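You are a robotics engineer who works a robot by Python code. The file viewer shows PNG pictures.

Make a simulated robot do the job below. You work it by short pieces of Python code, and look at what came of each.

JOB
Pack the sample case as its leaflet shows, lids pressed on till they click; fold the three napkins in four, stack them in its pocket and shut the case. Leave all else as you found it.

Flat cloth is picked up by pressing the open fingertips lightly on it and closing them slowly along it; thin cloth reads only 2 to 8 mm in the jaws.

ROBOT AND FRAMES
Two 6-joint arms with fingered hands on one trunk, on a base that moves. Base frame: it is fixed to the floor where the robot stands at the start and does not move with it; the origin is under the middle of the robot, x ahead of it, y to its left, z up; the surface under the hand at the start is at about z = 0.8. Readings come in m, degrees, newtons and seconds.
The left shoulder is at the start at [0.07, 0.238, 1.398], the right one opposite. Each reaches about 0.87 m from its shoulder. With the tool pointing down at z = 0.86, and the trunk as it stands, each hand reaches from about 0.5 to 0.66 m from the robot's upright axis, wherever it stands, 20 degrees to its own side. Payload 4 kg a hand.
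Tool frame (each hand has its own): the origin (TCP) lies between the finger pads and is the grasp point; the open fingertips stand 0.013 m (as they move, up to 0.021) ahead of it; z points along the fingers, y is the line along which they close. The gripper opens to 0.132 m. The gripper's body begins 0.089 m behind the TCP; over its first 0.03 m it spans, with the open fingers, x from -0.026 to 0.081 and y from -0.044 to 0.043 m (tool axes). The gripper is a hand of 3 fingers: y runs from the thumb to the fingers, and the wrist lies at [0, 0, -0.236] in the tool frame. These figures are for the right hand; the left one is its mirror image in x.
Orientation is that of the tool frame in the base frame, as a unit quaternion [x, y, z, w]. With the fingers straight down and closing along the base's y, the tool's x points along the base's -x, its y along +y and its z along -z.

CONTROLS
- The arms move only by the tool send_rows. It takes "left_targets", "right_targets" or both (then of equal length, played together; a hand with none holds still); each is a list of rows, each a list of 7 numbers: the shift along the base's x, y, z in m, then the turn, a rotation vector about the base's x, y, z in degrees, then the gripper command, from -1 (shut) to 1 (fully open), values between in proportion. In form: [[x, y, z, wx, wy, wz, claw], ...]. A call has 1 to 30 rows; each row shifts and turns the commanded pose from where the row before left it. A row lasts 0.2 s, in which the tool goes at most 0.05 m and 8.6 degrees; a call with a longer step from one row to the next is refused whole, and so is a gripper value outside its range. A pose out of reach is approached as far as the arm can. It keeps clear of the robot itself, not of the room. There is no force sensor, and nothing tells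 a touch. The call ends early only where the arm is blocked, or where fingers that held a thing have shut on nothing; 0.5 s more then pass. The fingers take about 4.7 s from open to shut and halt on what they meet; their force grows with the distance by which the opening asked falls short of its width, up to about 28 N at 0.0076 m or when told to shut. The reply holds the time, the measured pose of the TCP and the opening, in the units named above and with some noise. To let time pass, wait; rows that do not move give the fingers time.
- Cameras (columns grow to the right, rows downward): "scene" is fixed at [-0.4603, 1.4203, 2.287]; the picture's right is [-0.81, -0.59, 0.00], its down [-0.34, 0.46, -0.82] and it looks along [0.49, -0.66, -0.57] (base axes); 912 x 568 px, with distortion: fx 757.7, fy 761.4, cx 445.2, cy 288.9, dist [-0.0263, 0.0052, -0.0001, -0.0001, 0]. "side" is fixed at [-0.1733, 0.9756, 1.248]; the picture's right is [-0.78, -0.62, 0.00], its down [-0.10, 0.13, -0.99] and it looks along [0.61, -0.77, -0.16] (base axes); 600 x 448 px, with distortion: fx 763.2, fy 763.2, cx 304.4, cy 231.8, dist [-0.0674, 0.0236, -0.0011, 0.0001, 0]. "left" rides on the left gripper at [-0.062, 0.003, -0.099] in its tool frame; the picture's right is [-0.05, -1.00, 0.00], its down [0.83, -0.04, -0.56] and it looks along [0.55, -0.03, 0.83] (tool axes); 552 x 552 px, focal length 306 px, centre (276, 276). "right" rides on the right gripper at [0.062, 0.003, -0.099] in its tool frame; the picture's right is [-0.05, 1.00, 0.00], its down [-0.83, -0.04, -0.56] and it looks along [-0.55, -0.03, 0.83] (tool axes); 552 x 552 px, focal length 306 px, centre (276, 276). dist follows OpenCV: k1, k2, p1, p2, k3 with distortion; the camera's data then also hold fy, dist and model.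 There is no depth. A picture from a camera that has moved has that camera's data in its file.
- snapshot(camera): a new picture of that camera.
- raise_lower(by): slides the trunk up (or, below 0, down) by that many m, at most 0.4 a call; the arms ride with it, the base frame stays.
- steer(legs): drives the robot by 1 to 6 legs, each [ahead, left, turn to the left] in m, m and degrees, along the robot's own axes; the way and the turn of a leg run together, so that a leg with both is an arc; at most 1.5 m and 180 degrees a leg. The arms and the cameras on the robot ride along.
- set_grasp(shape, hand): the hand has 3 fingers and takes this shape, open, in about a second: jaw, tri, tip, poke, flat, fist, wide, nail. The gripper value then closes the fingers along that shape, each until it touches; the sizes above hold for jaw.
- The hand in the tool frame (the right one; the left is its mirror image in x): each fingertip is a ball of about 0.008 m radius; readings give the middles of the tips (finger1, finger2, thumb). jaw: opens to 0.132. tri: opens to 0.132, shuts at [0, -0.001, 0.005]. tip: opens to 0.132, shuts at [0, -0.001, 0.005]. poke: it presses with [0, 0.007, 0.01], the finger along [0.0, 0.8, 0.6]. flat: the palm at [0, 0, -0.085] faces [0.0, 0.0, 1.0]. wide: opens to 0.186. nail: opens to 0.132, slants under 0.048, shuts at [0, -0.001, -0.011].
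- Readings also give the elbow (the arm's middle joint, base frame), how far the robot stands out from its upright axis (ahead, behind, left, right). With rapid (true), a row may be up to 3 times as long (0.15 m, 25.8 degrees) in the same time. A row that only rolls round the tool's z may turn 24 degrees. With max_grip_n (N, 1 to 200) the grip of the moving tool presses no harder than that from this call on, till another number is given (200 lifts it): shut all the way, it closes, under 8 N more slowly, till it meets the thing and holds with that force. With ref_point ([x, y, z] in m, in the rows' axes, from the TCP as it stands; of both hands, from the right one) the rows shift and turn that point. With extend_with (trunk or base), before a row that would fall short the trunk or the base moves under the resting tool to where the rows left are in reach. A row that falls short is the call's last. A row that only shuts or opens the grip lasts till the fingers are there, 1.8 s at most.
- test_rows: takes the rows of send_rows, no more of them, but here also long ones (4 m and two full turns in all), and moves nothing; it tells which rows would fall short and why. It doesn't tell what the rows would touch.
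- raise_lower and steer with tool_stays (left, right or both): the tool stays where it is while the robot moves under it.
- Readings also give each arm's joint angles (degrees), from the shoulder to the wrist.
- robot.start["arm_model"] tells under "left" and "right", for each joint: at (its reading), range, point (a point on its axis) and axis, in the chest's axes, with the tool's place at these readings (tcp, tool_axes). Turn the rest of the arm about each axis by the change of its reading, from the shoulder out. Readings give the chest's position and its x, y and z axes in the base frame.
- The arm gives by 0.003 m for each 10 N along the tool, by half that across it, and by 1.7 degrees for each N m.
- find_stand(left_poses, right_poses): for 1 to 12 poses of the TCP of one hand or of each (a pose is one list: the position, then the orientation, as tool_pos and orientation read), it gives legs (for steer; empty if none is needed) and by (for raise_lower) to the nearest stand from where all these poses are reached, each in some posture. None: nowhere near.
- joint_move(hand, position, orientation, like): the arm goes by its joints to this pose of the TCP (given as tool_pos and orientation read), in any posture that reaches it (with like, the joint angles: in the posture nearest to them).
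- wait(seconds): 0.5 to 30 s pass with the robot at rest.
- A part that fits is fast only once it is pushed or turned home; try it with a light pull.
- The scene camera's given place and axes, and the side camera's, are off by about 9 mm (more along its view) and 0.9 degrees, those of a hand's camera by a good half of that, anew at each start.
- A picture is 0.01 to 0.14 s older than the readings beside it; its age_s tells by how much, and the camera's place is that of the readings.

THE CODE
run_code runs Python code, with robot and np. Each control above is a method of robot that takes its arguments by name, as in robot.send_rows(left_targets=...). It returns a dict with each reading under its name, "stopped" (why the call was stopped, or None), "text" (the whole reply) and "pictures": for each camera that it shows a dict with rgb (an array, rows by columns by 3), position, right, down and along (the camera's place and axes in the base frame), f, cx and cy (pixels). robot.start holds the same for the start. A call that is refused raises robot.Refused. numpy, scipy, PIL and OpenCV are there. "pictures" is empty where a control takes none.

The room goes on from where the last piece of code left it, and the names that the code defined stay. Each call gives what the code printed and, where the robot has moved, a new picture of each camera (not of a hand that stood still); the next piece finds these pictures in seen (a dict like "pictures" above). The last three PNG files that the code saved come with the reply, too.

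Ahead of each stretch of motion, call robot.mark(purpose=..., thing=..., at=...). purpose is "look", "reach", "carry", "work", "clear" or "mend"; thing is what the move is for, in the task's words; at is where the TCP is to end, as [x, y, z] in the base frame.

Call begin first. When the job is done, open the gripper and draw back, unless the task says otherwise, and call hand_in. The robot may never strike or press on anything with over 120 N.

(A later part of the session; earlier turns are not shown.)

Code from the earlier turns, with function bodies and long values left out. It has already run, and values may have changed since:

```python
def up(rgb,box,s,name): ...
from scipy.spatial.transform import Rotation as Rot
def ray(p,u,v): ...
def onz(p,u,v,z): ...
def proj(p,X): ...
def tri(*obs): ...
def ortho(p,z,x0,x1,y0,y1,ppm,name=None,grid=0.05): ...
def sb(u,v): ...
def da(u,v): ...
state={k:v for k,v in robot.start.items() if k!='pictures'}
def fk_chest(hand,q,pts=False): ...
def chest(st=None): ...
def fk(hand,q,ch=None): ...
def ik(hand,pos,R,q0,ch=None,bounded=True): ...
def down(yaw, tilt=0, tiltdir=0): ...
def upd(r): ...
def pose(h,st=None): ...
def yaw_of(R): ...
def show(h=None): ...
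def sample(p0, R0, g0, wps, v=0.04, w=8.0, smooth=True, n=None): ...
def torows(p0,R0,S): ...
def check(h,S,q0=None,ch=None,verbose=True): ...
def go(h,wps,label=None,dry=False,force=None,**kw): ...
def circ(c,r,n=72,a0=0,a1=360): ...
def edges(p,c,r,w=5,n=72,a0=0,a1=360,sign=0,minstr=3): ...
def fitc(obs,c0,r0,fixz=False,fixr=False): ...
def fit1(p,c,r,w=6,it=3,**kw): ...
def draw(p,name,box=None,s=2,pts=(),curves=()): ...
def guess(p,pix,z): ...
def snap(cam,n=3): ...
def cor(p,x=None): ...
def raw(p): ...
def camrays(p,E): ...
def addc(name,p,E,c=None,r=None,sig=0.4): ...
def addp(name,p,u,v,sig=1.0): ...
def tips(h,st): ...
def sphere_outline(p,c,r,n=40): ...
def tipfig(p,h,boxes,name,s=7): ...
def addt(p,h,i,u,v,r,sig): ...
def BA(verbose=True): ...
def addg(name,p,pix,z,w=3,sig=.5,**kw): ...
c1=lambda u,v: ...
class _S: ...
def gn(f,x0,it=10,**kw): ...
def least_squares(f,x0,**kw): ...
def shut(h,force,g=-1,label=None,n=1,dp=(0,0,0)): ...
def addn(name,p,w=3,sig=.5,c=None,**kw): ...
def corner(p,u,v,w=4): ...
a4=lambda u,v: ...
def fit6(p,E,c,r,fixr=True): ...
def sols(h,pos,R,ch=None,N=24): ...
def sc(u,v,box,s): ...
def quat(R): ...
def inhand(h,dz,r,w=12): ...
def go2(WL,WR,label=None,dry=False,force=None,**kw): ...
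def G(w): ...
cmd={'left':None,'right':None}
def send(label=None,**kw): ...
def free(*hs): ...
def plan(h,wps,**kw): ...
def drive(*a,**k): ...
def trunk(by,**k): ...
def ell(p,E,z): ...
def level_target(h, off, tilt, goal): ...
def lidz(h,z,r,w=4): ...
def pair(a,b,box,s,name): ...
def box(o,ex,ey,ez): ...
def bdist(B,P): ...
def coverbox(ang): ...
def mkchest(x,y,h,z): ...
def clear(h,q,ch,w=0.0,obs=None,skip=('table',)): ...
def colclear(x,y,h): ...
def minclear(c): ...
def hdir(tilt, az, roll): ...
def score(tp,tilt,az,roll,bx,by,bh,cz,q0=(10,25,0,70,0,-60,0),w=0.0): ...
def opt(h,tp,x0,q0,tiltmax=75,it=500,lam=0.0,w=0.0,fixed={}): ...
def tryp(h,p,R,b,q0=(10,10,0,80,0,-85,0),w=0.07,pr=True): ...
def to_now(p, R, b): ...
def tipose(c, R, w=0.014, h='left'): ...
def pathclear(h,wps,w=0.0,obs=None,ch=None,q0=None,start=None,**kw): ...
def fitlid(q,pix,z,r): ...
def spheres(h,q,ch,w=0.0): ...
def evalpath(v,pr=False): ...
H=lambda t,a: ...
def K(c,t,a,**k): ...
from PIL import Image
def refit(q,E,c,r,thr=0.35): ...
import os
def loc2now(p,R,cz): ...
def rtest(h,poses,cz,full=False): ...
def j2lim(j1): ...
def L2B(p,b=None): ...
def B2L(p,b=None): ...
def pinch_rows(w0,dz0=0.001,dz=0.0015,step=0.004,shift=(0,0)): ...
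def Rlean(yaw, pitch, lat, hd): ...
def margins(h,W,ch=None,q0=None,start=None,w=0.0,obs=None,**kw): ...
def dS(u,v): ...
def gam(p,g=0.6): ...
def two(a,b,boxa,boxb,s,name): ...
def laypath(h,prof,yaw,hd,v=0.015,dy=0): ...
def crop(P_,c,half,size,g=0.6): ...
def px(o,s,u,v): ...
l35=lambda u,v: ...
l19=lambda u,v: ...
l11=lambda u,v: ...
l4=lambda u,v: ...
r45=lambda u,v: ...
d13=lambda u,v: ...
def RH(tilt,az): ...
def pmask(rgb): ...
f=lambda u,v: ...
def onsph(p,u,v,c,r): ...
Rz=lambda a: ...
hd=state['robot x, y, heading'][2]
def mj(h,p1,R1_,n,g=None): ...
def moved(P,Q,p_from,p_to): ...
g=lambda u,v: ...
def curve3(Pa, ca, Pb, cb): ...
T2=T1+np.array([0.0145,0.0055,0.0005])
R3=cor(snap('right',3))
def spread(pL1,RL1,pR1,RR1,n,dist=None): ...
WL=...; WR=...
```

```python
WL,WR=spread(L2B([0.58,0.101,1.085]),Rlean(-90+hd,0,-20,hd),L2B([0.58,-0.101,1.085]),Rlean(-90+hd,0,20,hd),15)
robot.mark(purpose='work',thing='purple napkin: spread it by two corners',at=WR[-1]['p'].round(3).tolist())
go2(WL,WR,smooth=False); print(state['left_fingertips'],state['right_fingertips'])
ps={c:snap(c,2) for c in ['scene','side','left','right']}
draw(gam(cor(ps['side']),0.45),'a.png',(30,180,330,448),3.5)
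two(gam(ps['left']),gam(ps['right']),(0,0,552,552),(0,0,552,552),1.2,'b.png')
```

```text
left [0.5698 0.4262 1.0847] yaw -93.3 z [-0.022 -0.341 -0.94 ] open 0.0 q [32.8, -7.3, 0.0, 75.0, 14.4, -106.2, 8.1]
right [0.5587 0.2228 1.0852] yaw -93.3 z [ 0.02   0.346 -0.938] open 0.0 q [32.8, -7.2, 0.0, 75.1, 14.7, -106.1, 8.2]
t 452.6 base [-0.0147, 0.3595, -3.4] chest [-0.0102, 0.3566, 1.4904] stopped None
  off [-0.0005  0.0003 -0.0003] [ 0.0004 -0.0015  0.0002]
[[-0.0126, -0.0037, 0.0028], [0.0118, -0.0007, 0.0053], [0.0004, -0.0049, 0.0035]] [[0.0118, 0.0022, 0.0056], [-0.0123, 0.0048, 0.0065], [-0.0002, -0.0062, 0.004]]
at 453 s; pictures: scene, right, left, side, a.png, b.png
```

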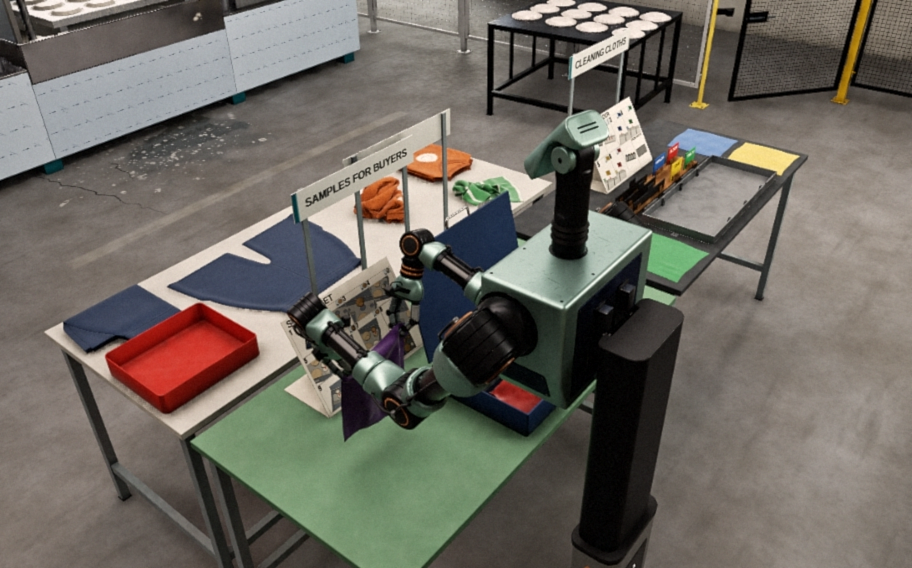

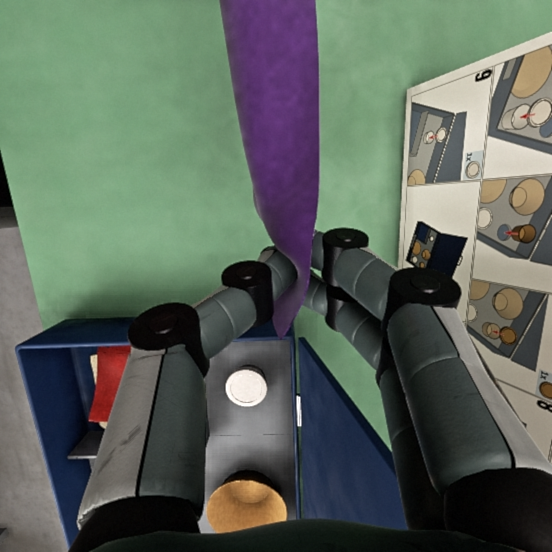

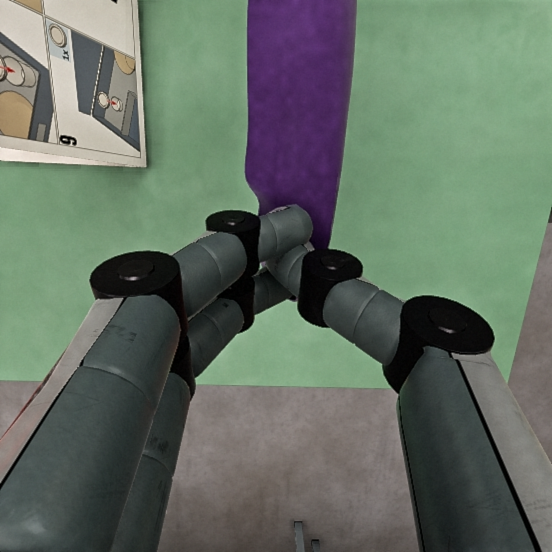

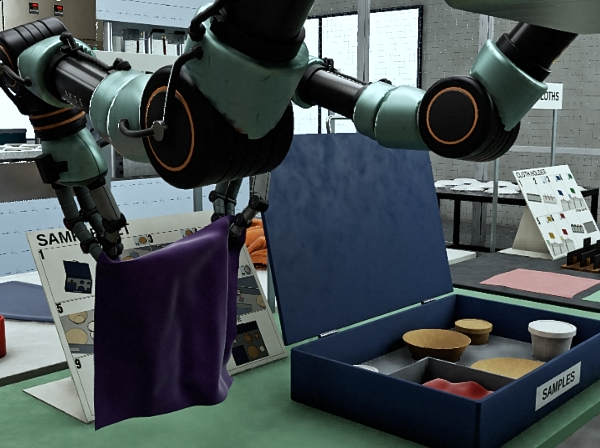

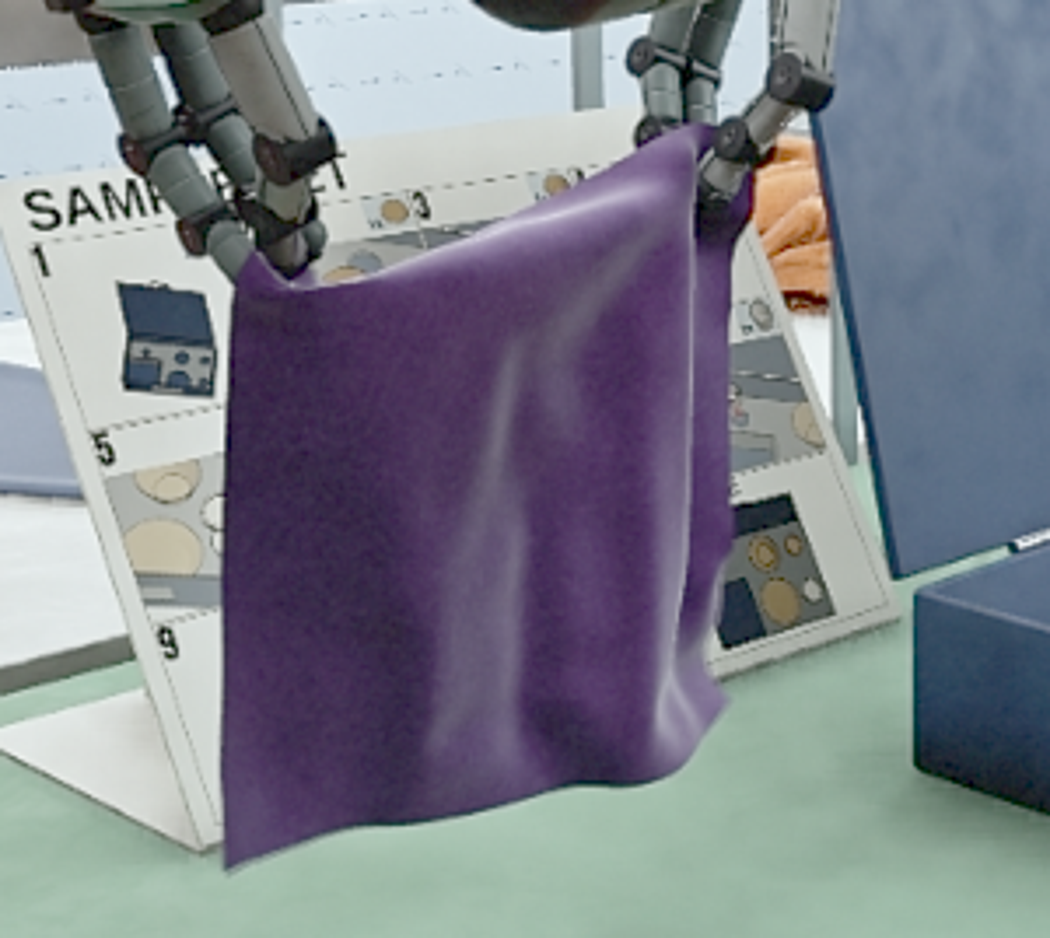

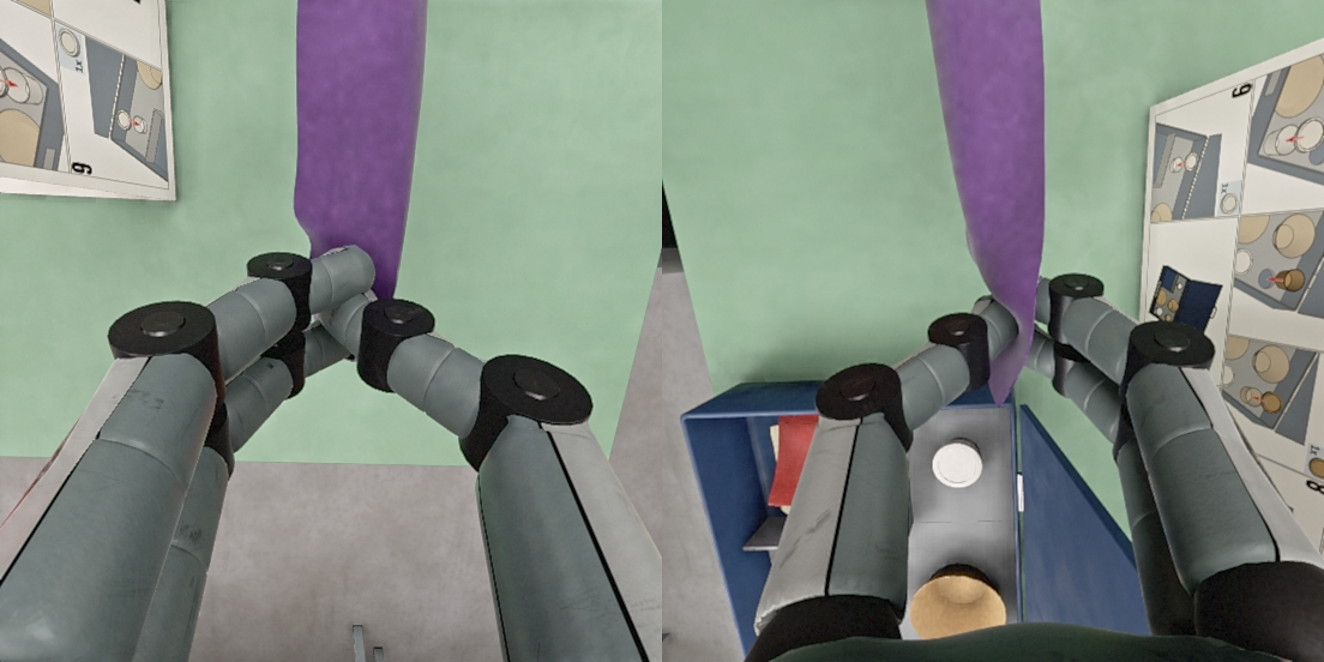

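```python
ps={c:snap(c,3) for c in ['scene','side']}; S_,C_=cor(ps['side']),cor(ps['scene'])
draw(gam(S_,0.45),'a.png',(60,200,280,448),4); draw(gam(C_,0.5),'b.png',(320,320,430,450),8)
def onx(p,u,v,x):
    d=ray(p,u,v); o=np.array(p['position']); return o+d*(x-o[0])/d[0]
for x in(0.55,0.57,0.59): print(onx(S_,94.3,428.6,x).round(3),onx(S_,238,380,x).round(3),onx(S_,220,402,x).round(3))
```

```text
[0.55  0.469 0.876] [0.55  0.224 0.868] [0.55  0.26  0.846]
[0.57  0.455 0.866] [0.57  0.203 0.858] [0.57  0.241 0.835]
[0.59  0.441 0.856] [0.59  0.182 0.847] [0.59  0.221 0.824]
at 454 s; pictures: a.png, b.png
```

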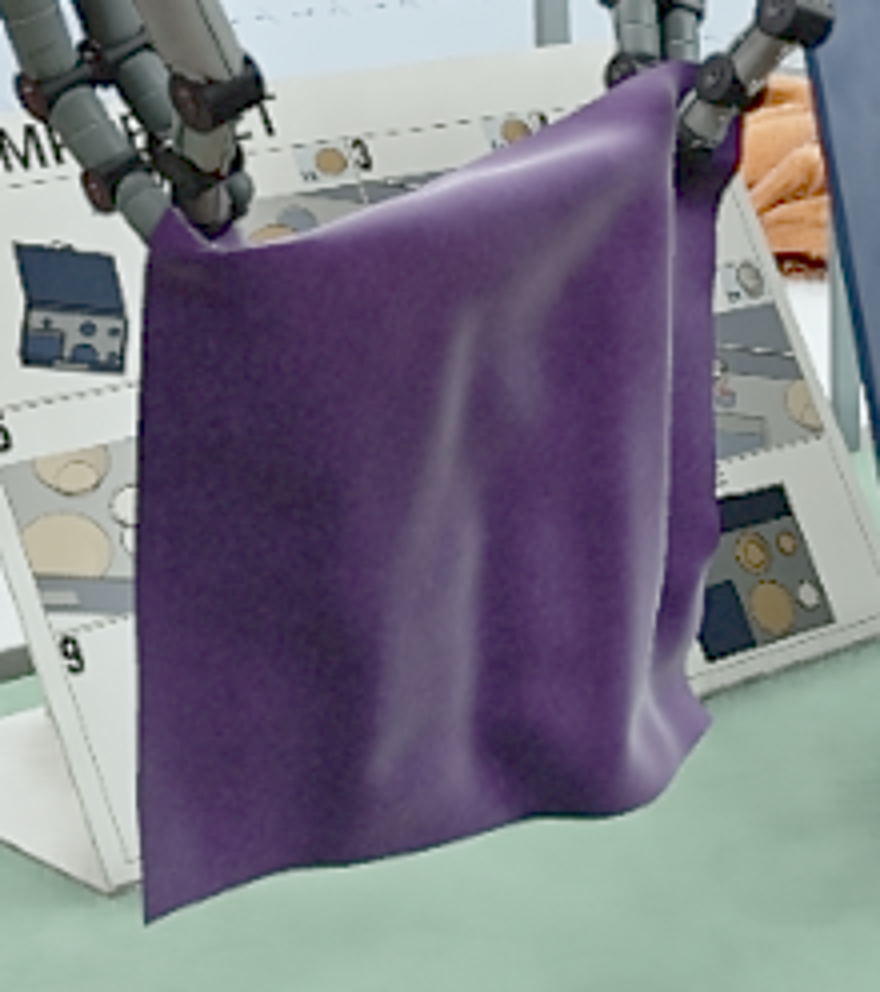

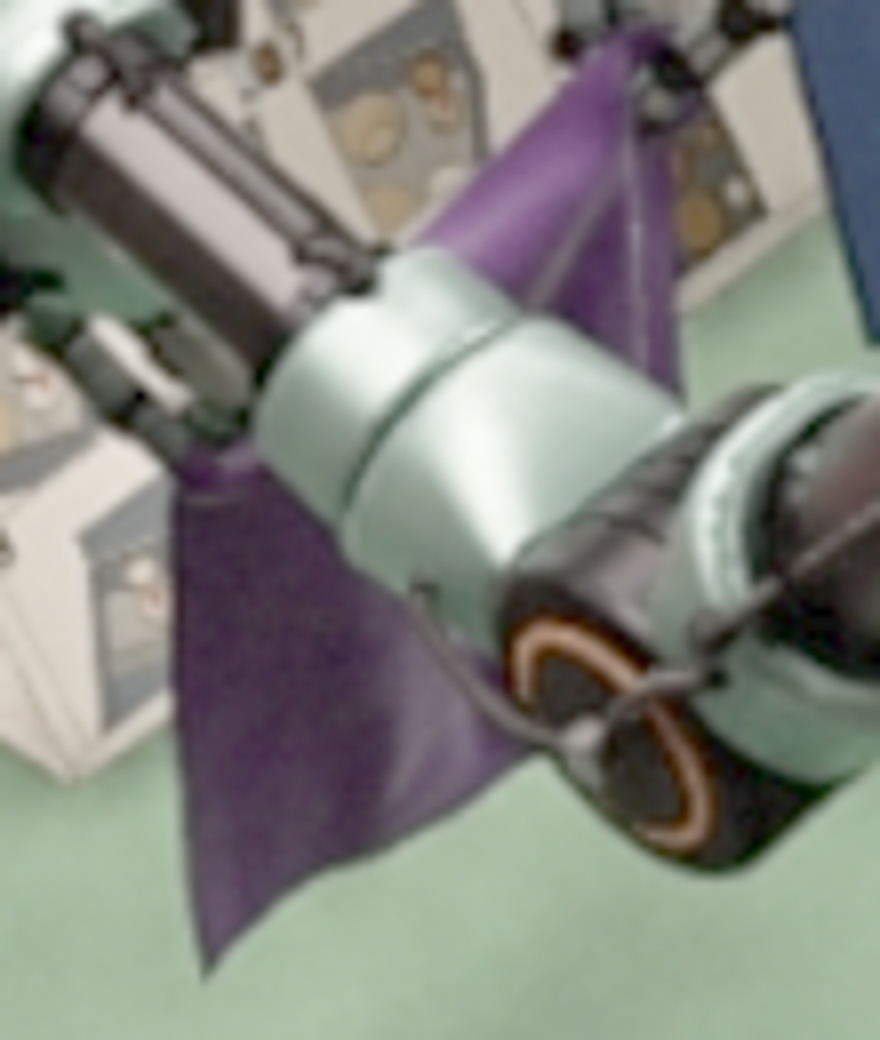

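```python
ch2=(chest()[0]-[0,0,0.04],chest()[1])
def both(prof,half=0.101,dy=0.0):
    WL=[dict(p=L2B([x,half+dy,z]),R=Rlean(-90+hd,pt,-lt,hd),v=v) for x,z,pt,lt,v in prof]
    WR=[dict(p=L2B([x,-half+dy,z]),R=Rlean(-90+hd,pt,lt,hd),v=v) for x,z,pt,lt,v in prof]
    return WL,WR
prof=[(0.49,1.015,0,24,0.02),(0.41,0.955,0,25,0.02),(0.345,0.895,0,24,0.02)]
WL,WR=both(prof)
for h,Wx in(('left',WL),('right',WR)):
    p,R=pose(h); qs=margins(h,Wx,ch=ch2,start=(p-[0,0,0.04],R,-1)); print((qs[:,1]-j2lim(qs[:,0])).round(1))
for x in(0.47,0.49,0.51):
    for pt,lt in((-10,18),(0,15),(-15,18)):
        q,e=ik('right',L2B([x,-0.101,0.825]),Rlean(-90+hd,pt,lt,hd),state['right_joint angles'],ch2); print(x,pt,lt,q.round(),round(e,2),round(q[1]-j2lim(q[0]),1))
```

```text
left n 16 err 0.00 j2 margin min 1.1 at 15 j4 min 76 j6 -108.0 j7 -2.0 8.0 {}
[5.8 4.8 3.8 2.6 2.6 2.6 2.5 2.3 2.3 2.2 2.1 1.8 1.6 1.4 1.2 1.1]
right n 16 err 0.00 j2 margin min 0.4 at 15 j4 min 77 j6 -108.0 j7 -1.0 8.0 {}
[5.8 4.7 3.5 2.3 2.2 2.1 2.  1.8 1.7 1.6 1.5 1.2 0.9 0.7 0.5 0.4]
0.47 -10 18 [ 22.  -7.   0.  51.  12. -82.   2.] 0.0 3.1
0.47 0 15 [ 12.  -9.   0.  65.   6. -77.   1.] 0.0 0.4
0.47 -15 18 [ 27.  -6.   0.  42.  13. -83.   3.] 0.0 5.5
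0.49 -10 18 [ 27.  -6.   0.  43.  13. -79.   2.] 0.0 5.3
0.49 0 15 [ 17.  -9.   0.  59.   7. -76.   1.] 0.0 1.0
0.49 -15 18 [ 35.  -6.   0.  29.  14. -78.   2.] 0.0 8.1
0.51 -10 18 [ 34.  -6.   0.  31.  14. -75.   1.] 0.0 7.8
0.51 0 15 [ 21.  -8.   0.  53.   8. -74.   1.] 0.0 1.7
0.51 -15 18 [ 45.  -6.   0.  11.  16. -69.  -0.] 0.49 11.2
at 454 s; pictures: none, as the robot has not moved
```

```python
robot.mark(purpose='work',thing='purple napkin: lay it on the table',at=L2B([0.345,-0.101,0.895]).round(3).tolist())
trunk(-0.04)
hd=state['robot x, y, heading'][2]
prof=[(0.49,1.015,0,24,0.018),(0.41,0.955,0,25,0.018),(0.345,0.895,0,26,0.018)]
WL,WR=both(prof)
go2(WL,WR); print(state['left_fingertips'],state['right_fingertips'])
ps={c:snap(c,2) for c in ['scene','side','left','right']}
draw(gam(cor(ps['side']),0.45),'a.png',(60,230,400,448),3)
two(gam(ps['left']),gam(ps['right']),(0,0,552,552),(0,0,552,552),1.2,'b.png')
draw(gam(cor(ps['scene']),0.5),'c.png',(320,340,500,500),5)
```

```text
left [0.5698 0.4266 1.0454] yaw -93.3 z [-0.021 -0.342 -0.939] open 0.0 q [32.9, -7.2, 0.0, 75.0, 14.5, -106.2, 8.1]
right [0.5587 0.2235 1.0458] yaw -93.3 z [ 0.02   0.346 -0.938] open 0.0 q [32.9, -7.3, 0.0, 75.0, 14.7, -106.0, 8.2]
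t 455.0 base [-0.0147, 0.3595, -3.4] chest [-0.0109, 0.3567, 1.4506] stopped None
left [0.3355 0.4402 0.8942] yaw -93.4 z [-0.028 -0.436 -0.899] open 0.0 q [-12.8, -6.6, 0.0, 103.5, 19.4, -91.4, -1.2]
right [0.3232 0.2373 0.894 ] yaw -93.5 z [ 0.026  0.431 -0.902] open 0.0 q [-13.1, -7.3, 0.0, 103.8, 18.5, -91.1, -1.1]
t 459.1 base [-0.0147, 0.3595, -3.4] chest [-0.0131, 0.3571, 1.4506] stopped None
  off [-0.0002  0.0003 -0.0008] [-0.0005 -0.0009 -0.001 ]
[[-0.0126, -0.0037, 0.0028], [0.0118, -0.0007, 0.0053], [0.0004, -0.0049, 0.0035]] [[0.0118, 0.0022, 0.0056], [-0.0123, 0.0048, 0.0065], [-0.0002, -0.0062, 0.004]]
at 460 s; pictures: scene, right, left, side, a.png, b.png, c.png
```

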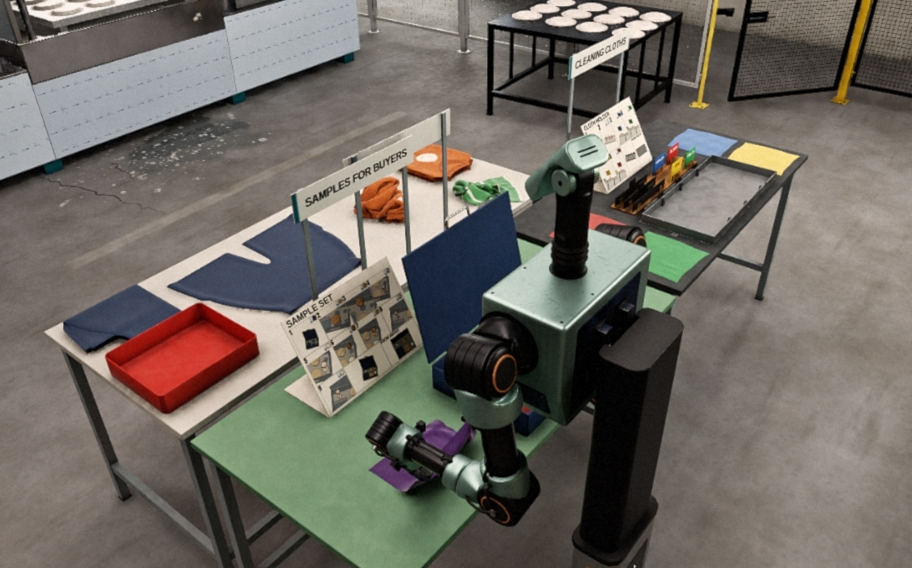

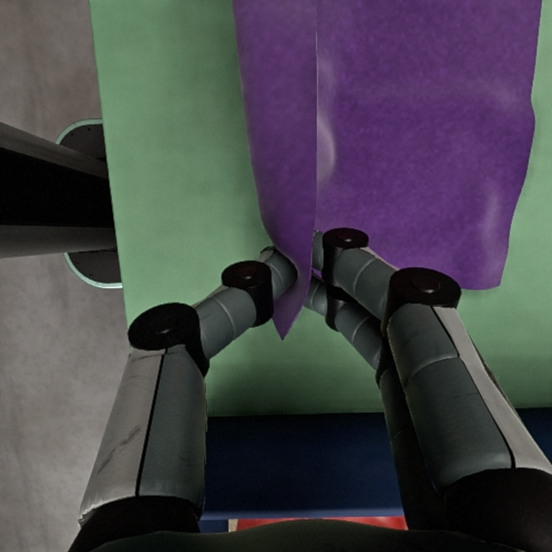

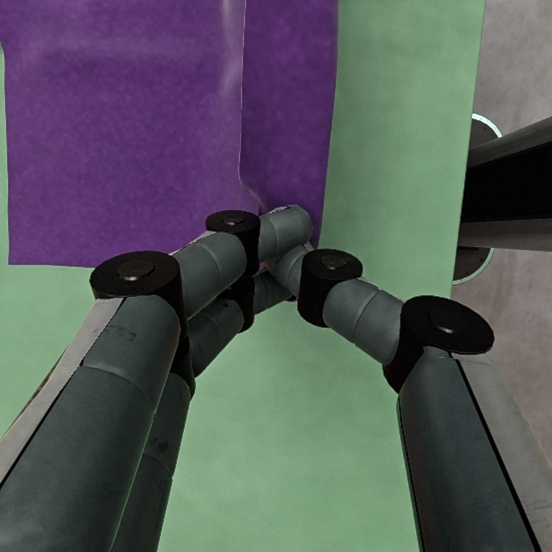

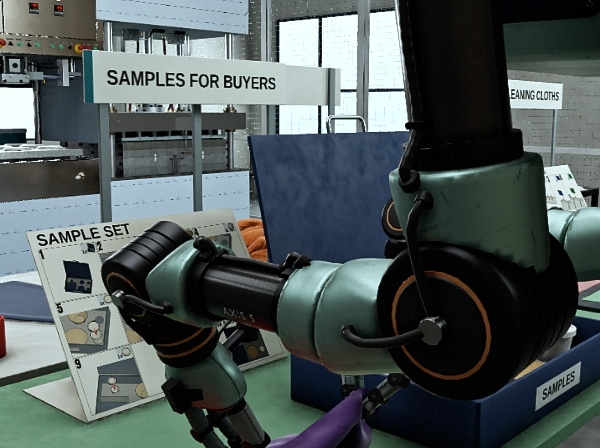

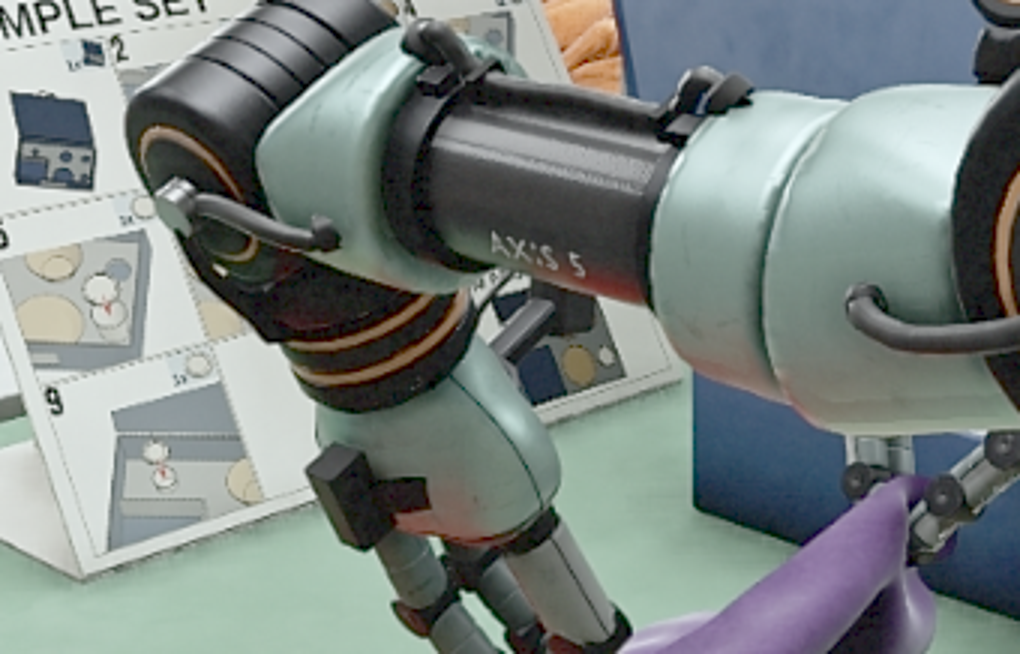

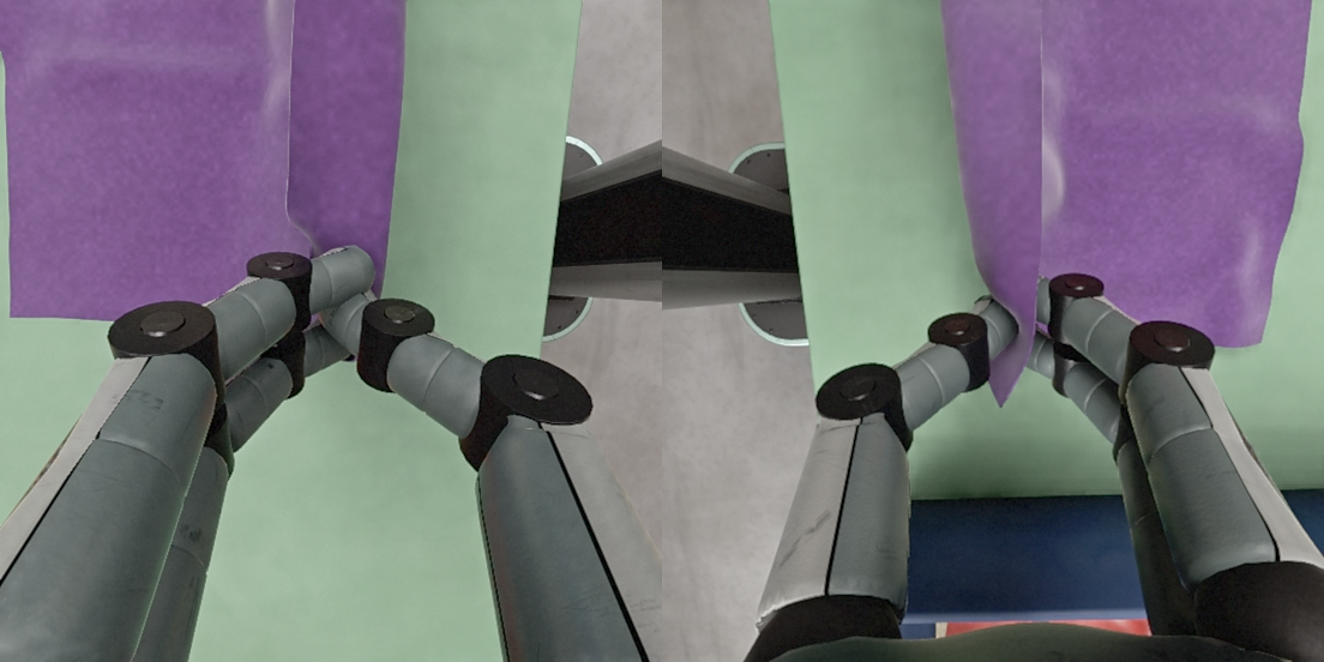

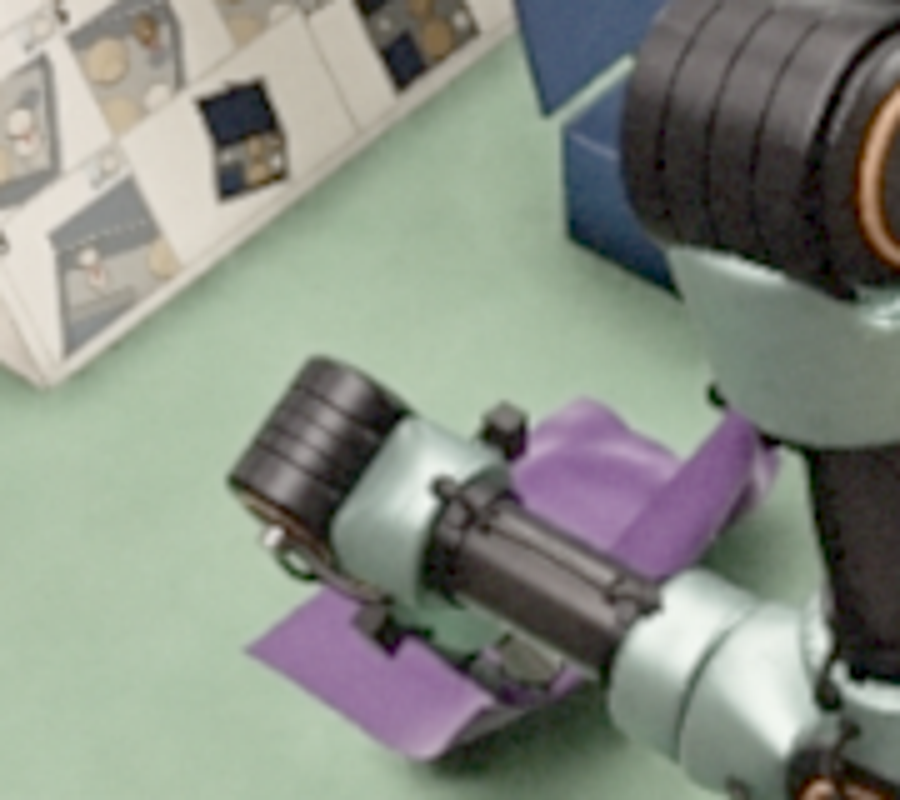

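```python
L_,R_,C_=cor(snap('left',4)),cor(snap('right',4)),cor(snap('scene',4))
ortho(gam(L_),0.803,0.25,0.55,0.16,0.52,1600,'t2.png'); ortho(gam(R_),0.803,0.25,0.55,0.16,0.52,1600,'t3.png')
Image.fromarray(np.hstack([np.array(Image.open('t2.png')),np.array(Image.open('t3.png'))])).save('a.png'); os.remove('t2.png'); os.remove('t3.png')
ortho(gam(C_),0.803,0.25,0.55,0.16,0.52,2400,'b.png')
draw(gam(R_,0.45),'c.png',(380,60,552,330),4)
print(onz(L_,9,264,0.803),onz(R_,499,286,0.803),onz(C_,320+247/5,340+652/5,0.803))
```

```text
[0.5031 0.447  0.803 ] [0.4693 0.2021 0.803 ] [0.4996 0.4495 0.803 ]
at 460 s; pictures: a.png, b.png, c.png
```

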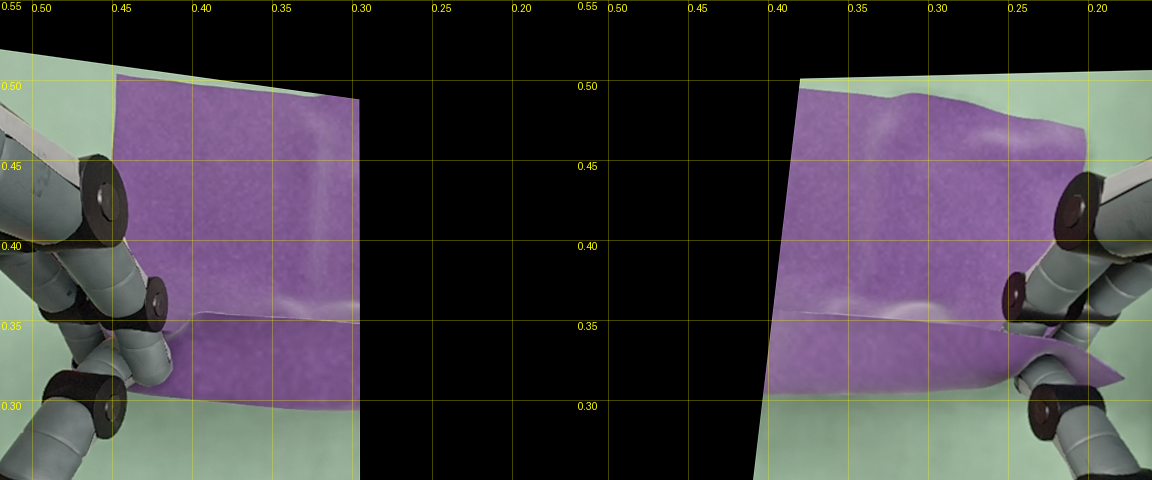

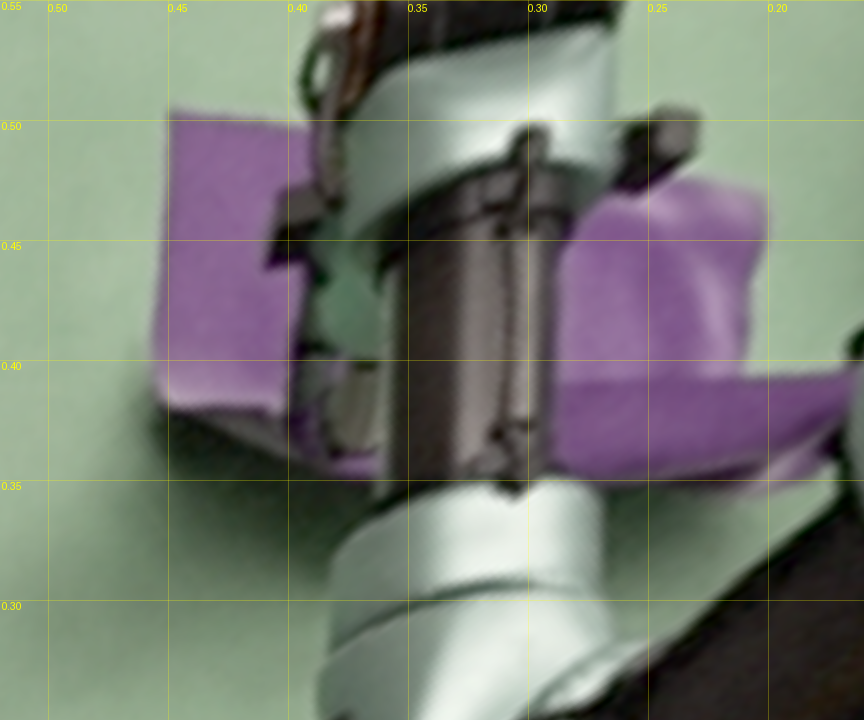

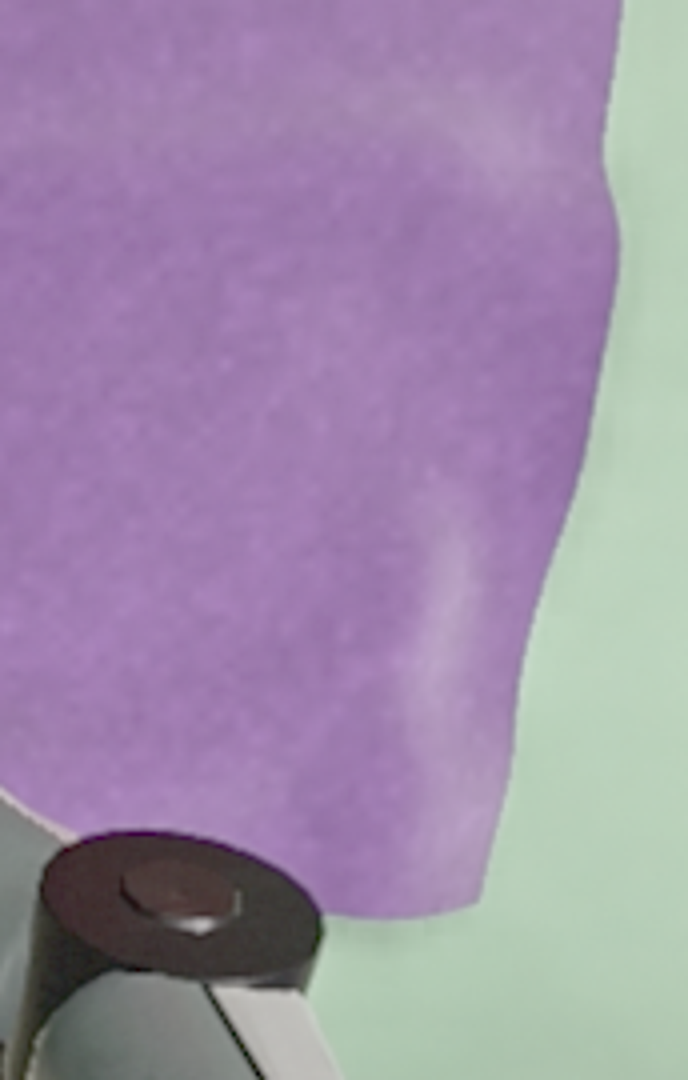

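```python
tL=np.array([0.483,0.4245]); tR=np.array([0.460,0.2215]); sL=cmd['left'][0][:2]; sR=cmd['right'][0][:2]
prof=[(0.28,0.903,-2,24,0.018),(0.64,0.880,-6,21,0.018),(0.88,0.847,-10,18,0.015),(1.0,0.826,-12,17,0.01)]
WL=[dict(p=np.r_[sL+(tL-sL)*s,z],R=Rlean(-90+hd-3*s,pt,-lt,hd),v=v) for s,z,pt,lt,v in prof]
WR=[dict(p=np.r_[sR+(tR-sR)*s,z],R=Rlean(-90+hd-3*s,pt,lt,hd),v=v) for s,z,pt,lt,v in prof]
for h,Wx in(('left',WL),('right',WR)): qs=margins(h,Wx); print((qs[:,1]-j2lim(qs[:,0])).round(1))
go2(WL,WR,dry=True)
```

```text
left n 13 err 0.00 j2 margin min 1.9 at 3 j4 min 34 j6 -95.0 j7 -1.0 1.0 {}
[2.6 2.2 1.9 1.9 1.9 1.9 2.  2.1 2.1 3.  4.3 5.5 6.3]
right n 12 err 0.00 j2 margin min 2.1 at 1 j4 min 42 j6 -95.0 j7 -0.0 5.0 {}
[2.2 2.1 2.2 2.4 2.6 2.8 3.  3.1 3.3 4.1 5.4 6. ]
left n 13 maxerr 0.00 qmin [-11.  -8.   0.  34.  12. -95.  -1.] qmax [ 32.  -7.   0. 102.  19. -78.   1.] end [ 32.  -7.   0.  34.  12. -78.  -1.]
right n 13 maxerr 0.00 qmin [-11.  -7.   0.  42.  12. -95.  -0.] qmax [ 28.  -6.   0. 102.  19. -81.   5.] end [ 28.  -6.   0.  42.  13. -81.   5.]
every row is in reach
left fingertips at the last pose, as now bent (base frame): [[0.478, 0.413, 0.827], [0.481, 0.435, 0.817], [0.477, 0.425, 0.824]]
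right fingertips at the last pose, as now bent (base frame): [[0.463, 0.234, 0.823], [0.462, 0.211, 0.815], [0.453, 0.223, 0.823]]
at 460 s; pictures: scene, side
```

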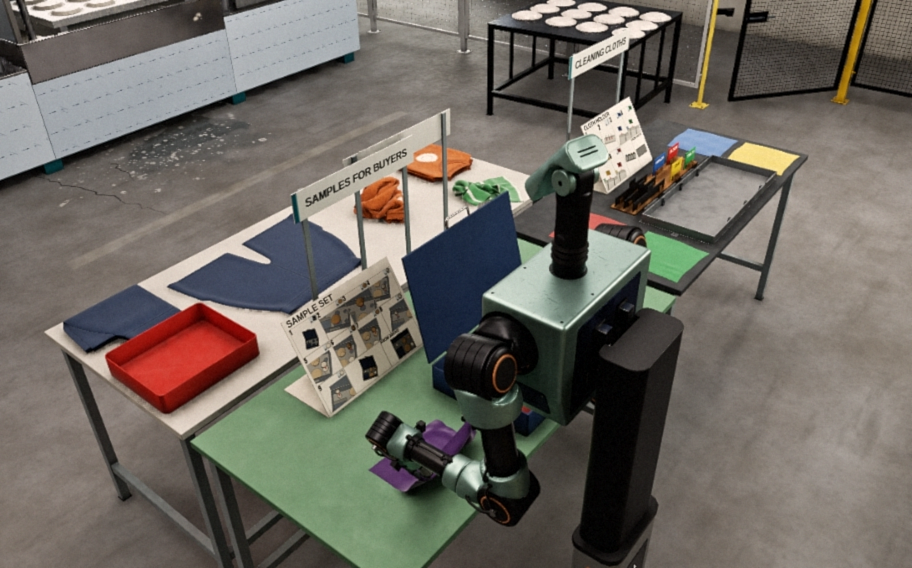

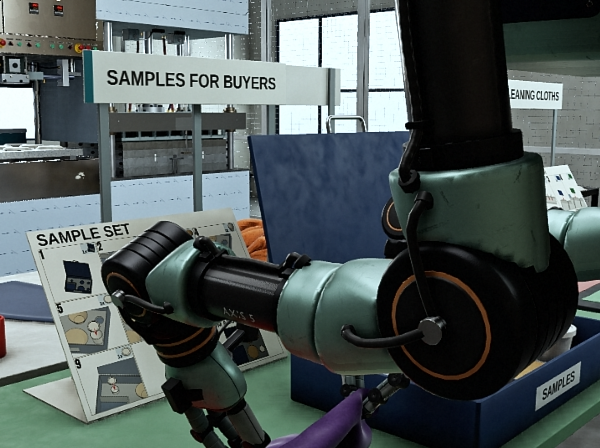

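```python
robot.mark(purpose='work',thing='purple napkin: first fold',at=WR[-1]['p'].round(3).tolist())
go2(WL,WR)
ps={c:snap(c,3) for c in ['scene','side','left','right']}
draw(gam(cor(ps['side']),0.45),'a.png',(100,330,340,448),4)
two(gam(ps['left']),gam(ps['right']),(0,0,552,552),(0,0,552,552),1.2,'b.png')
draw(gam(cor(ps['scene']),0.5),'c.png',(340,390,480,510),7)
```

```text
left [0.483  0.4251 0.825 ] yaw -96.5 z [-0.214 -0.279 -0.936] open 0.0 q [30.3, -7.1, 0.0, 37.8, 11.8, -78.9, -0.8]
right [0.4598 0.2212 0.8252] yaw -96.2 z [-0.181  0.302 -0.936] open 0.0 q [26.1, -6.1, 0.0, 44.9, 12.2, -82.0, 5.3]
t 463.0 base [-0.0147, 0.3595, -3.4] chest [-0.0109, 0.3568, 1.4506] stopped None
  off [-0.      0.0006 -0.001 ] [-0.0002 -0.0003 -0.0008]
at 463 s; pictures: scene, right, left, side, a.png, b.png, c.png
```

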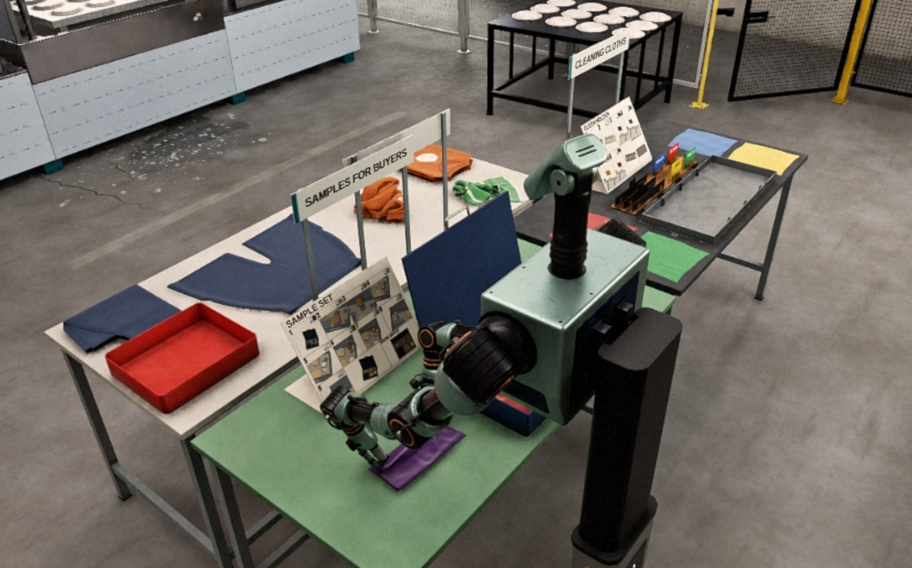

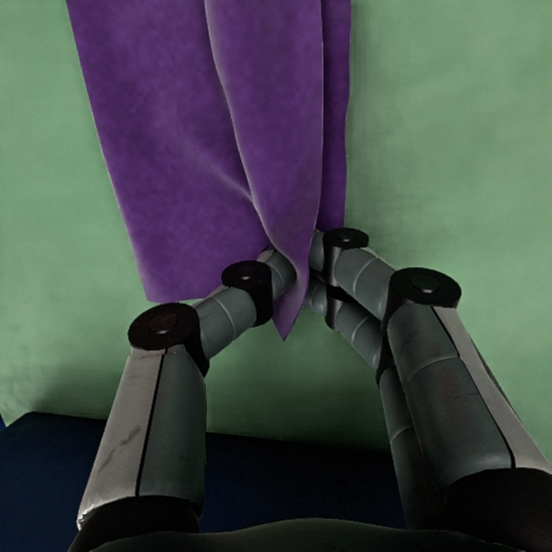

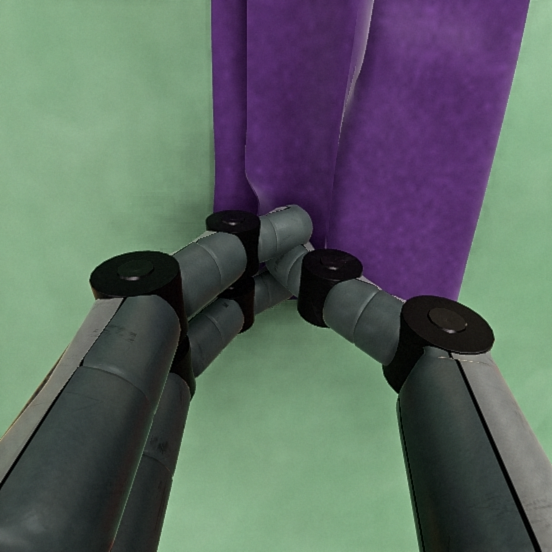

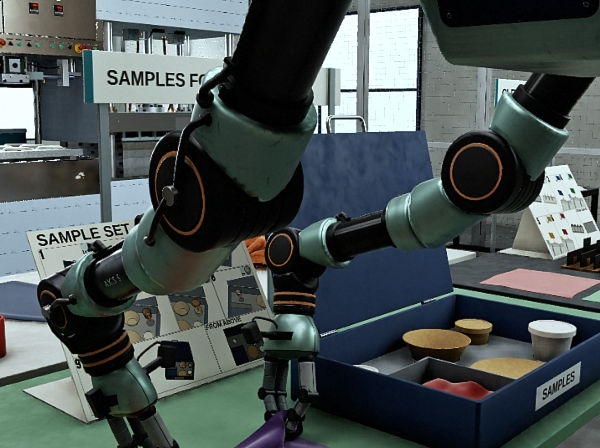

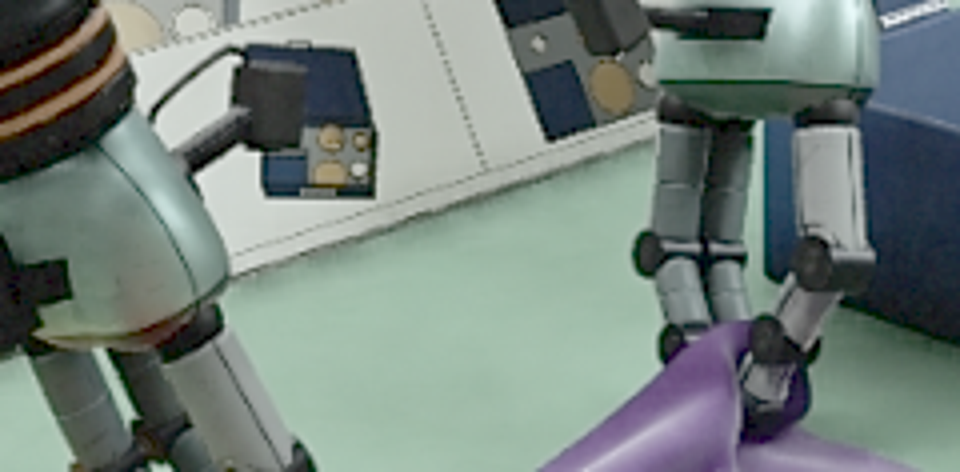

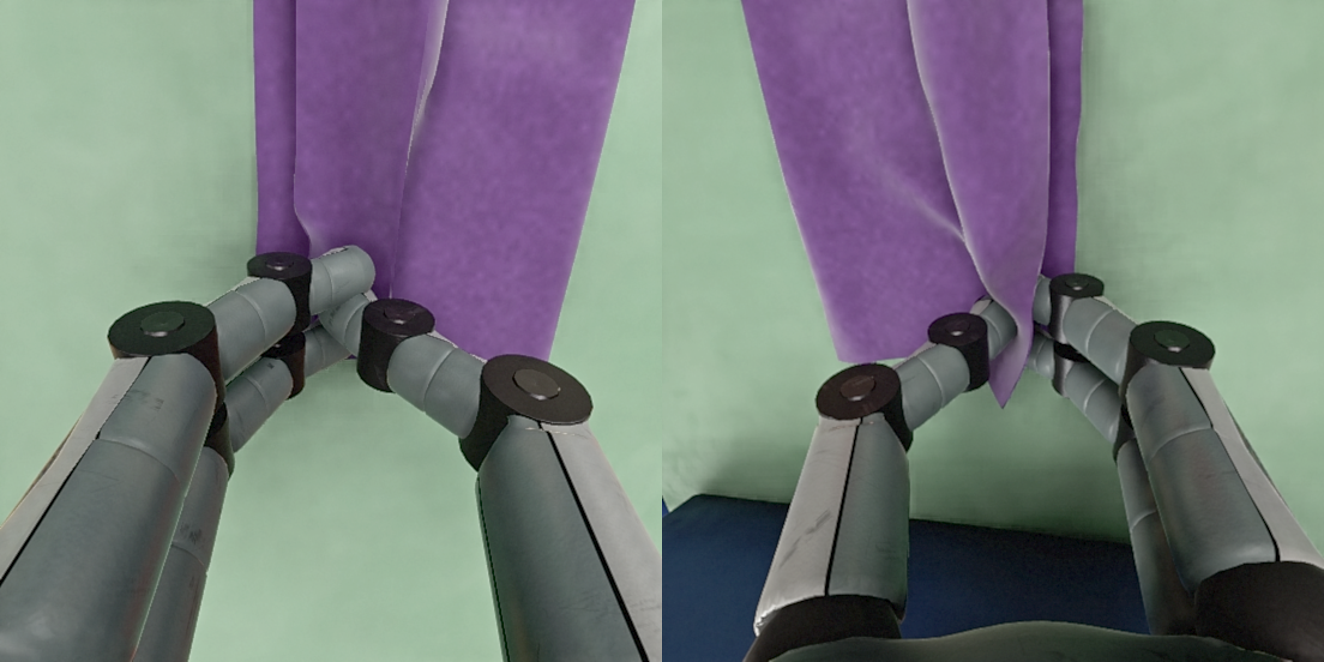

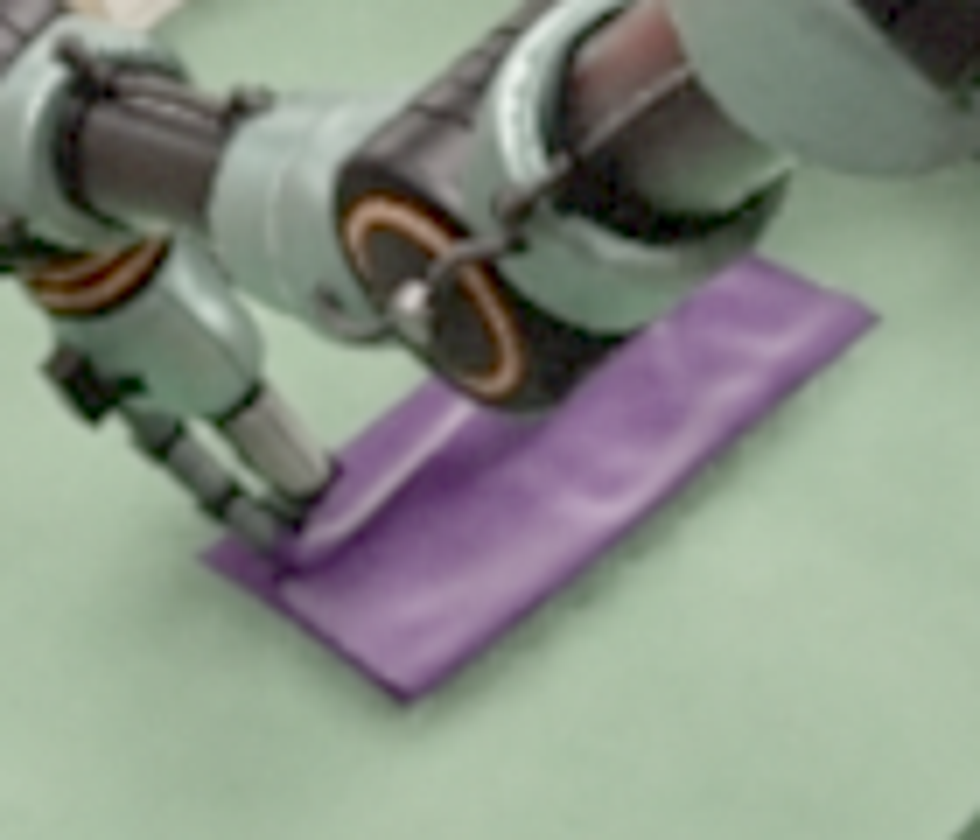

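```python
L_,R_,C_=cor(ps['left']),cor(ps['right']),cor(ps['scene'])
for uv in((405,705),(880,317),(197,557),(275,585)): print(onz(C_,340+uv[0]/7,390+uv[1]/7,0.805).round(4))
for uv in((529,0),(490,165),(459,298),(212,0),(215,205)): print('L',onz(L_,*uv,0.806).round(4))
for uv in((67,0),(103,150),(147,299),(351,0),(344,222)): print('R',onz(R_,*uv,0.806).round(4))
ortho(gam(L_),0.805,0.30,0.55,0.16,0.52,1600,'t2.png'); ortho(gam(R_),0.805,0.30,0.55,0.16,0.52,1600,'t3.png')
Image.fromarray(np.hstack([np.array(Image.open('t2.png')),np.array(Image.open('t3.png'))])).save('a.png'); os.remove('t2.png'); os.remove('t3.png')
```

```text
[0.3968 0.4614 0.805 ]
[0.3645 0.2089 0.805 ]
[0.5028 0.4505 0.805 ]
[0.4706 0.4446 0.805 ]
L [0.3704 0.3371 0.806 ]
L [0.3779 0.3975 0.806 ]
L [0.3855 0.4601 0.806 ]
L [0.493 0.341 0.806]
L [0.5    0.4052 0.806 ]
R [0.3736 0.347  0.806 ]
R [0.37   0.2865 0.806 ]
R [0.3708 0.2078 0.806 ]
R [0.491  0.3158 0.806 ]
R [0.4817 0.2375 0.806 ]
at 463 s; pictures: a.png
```

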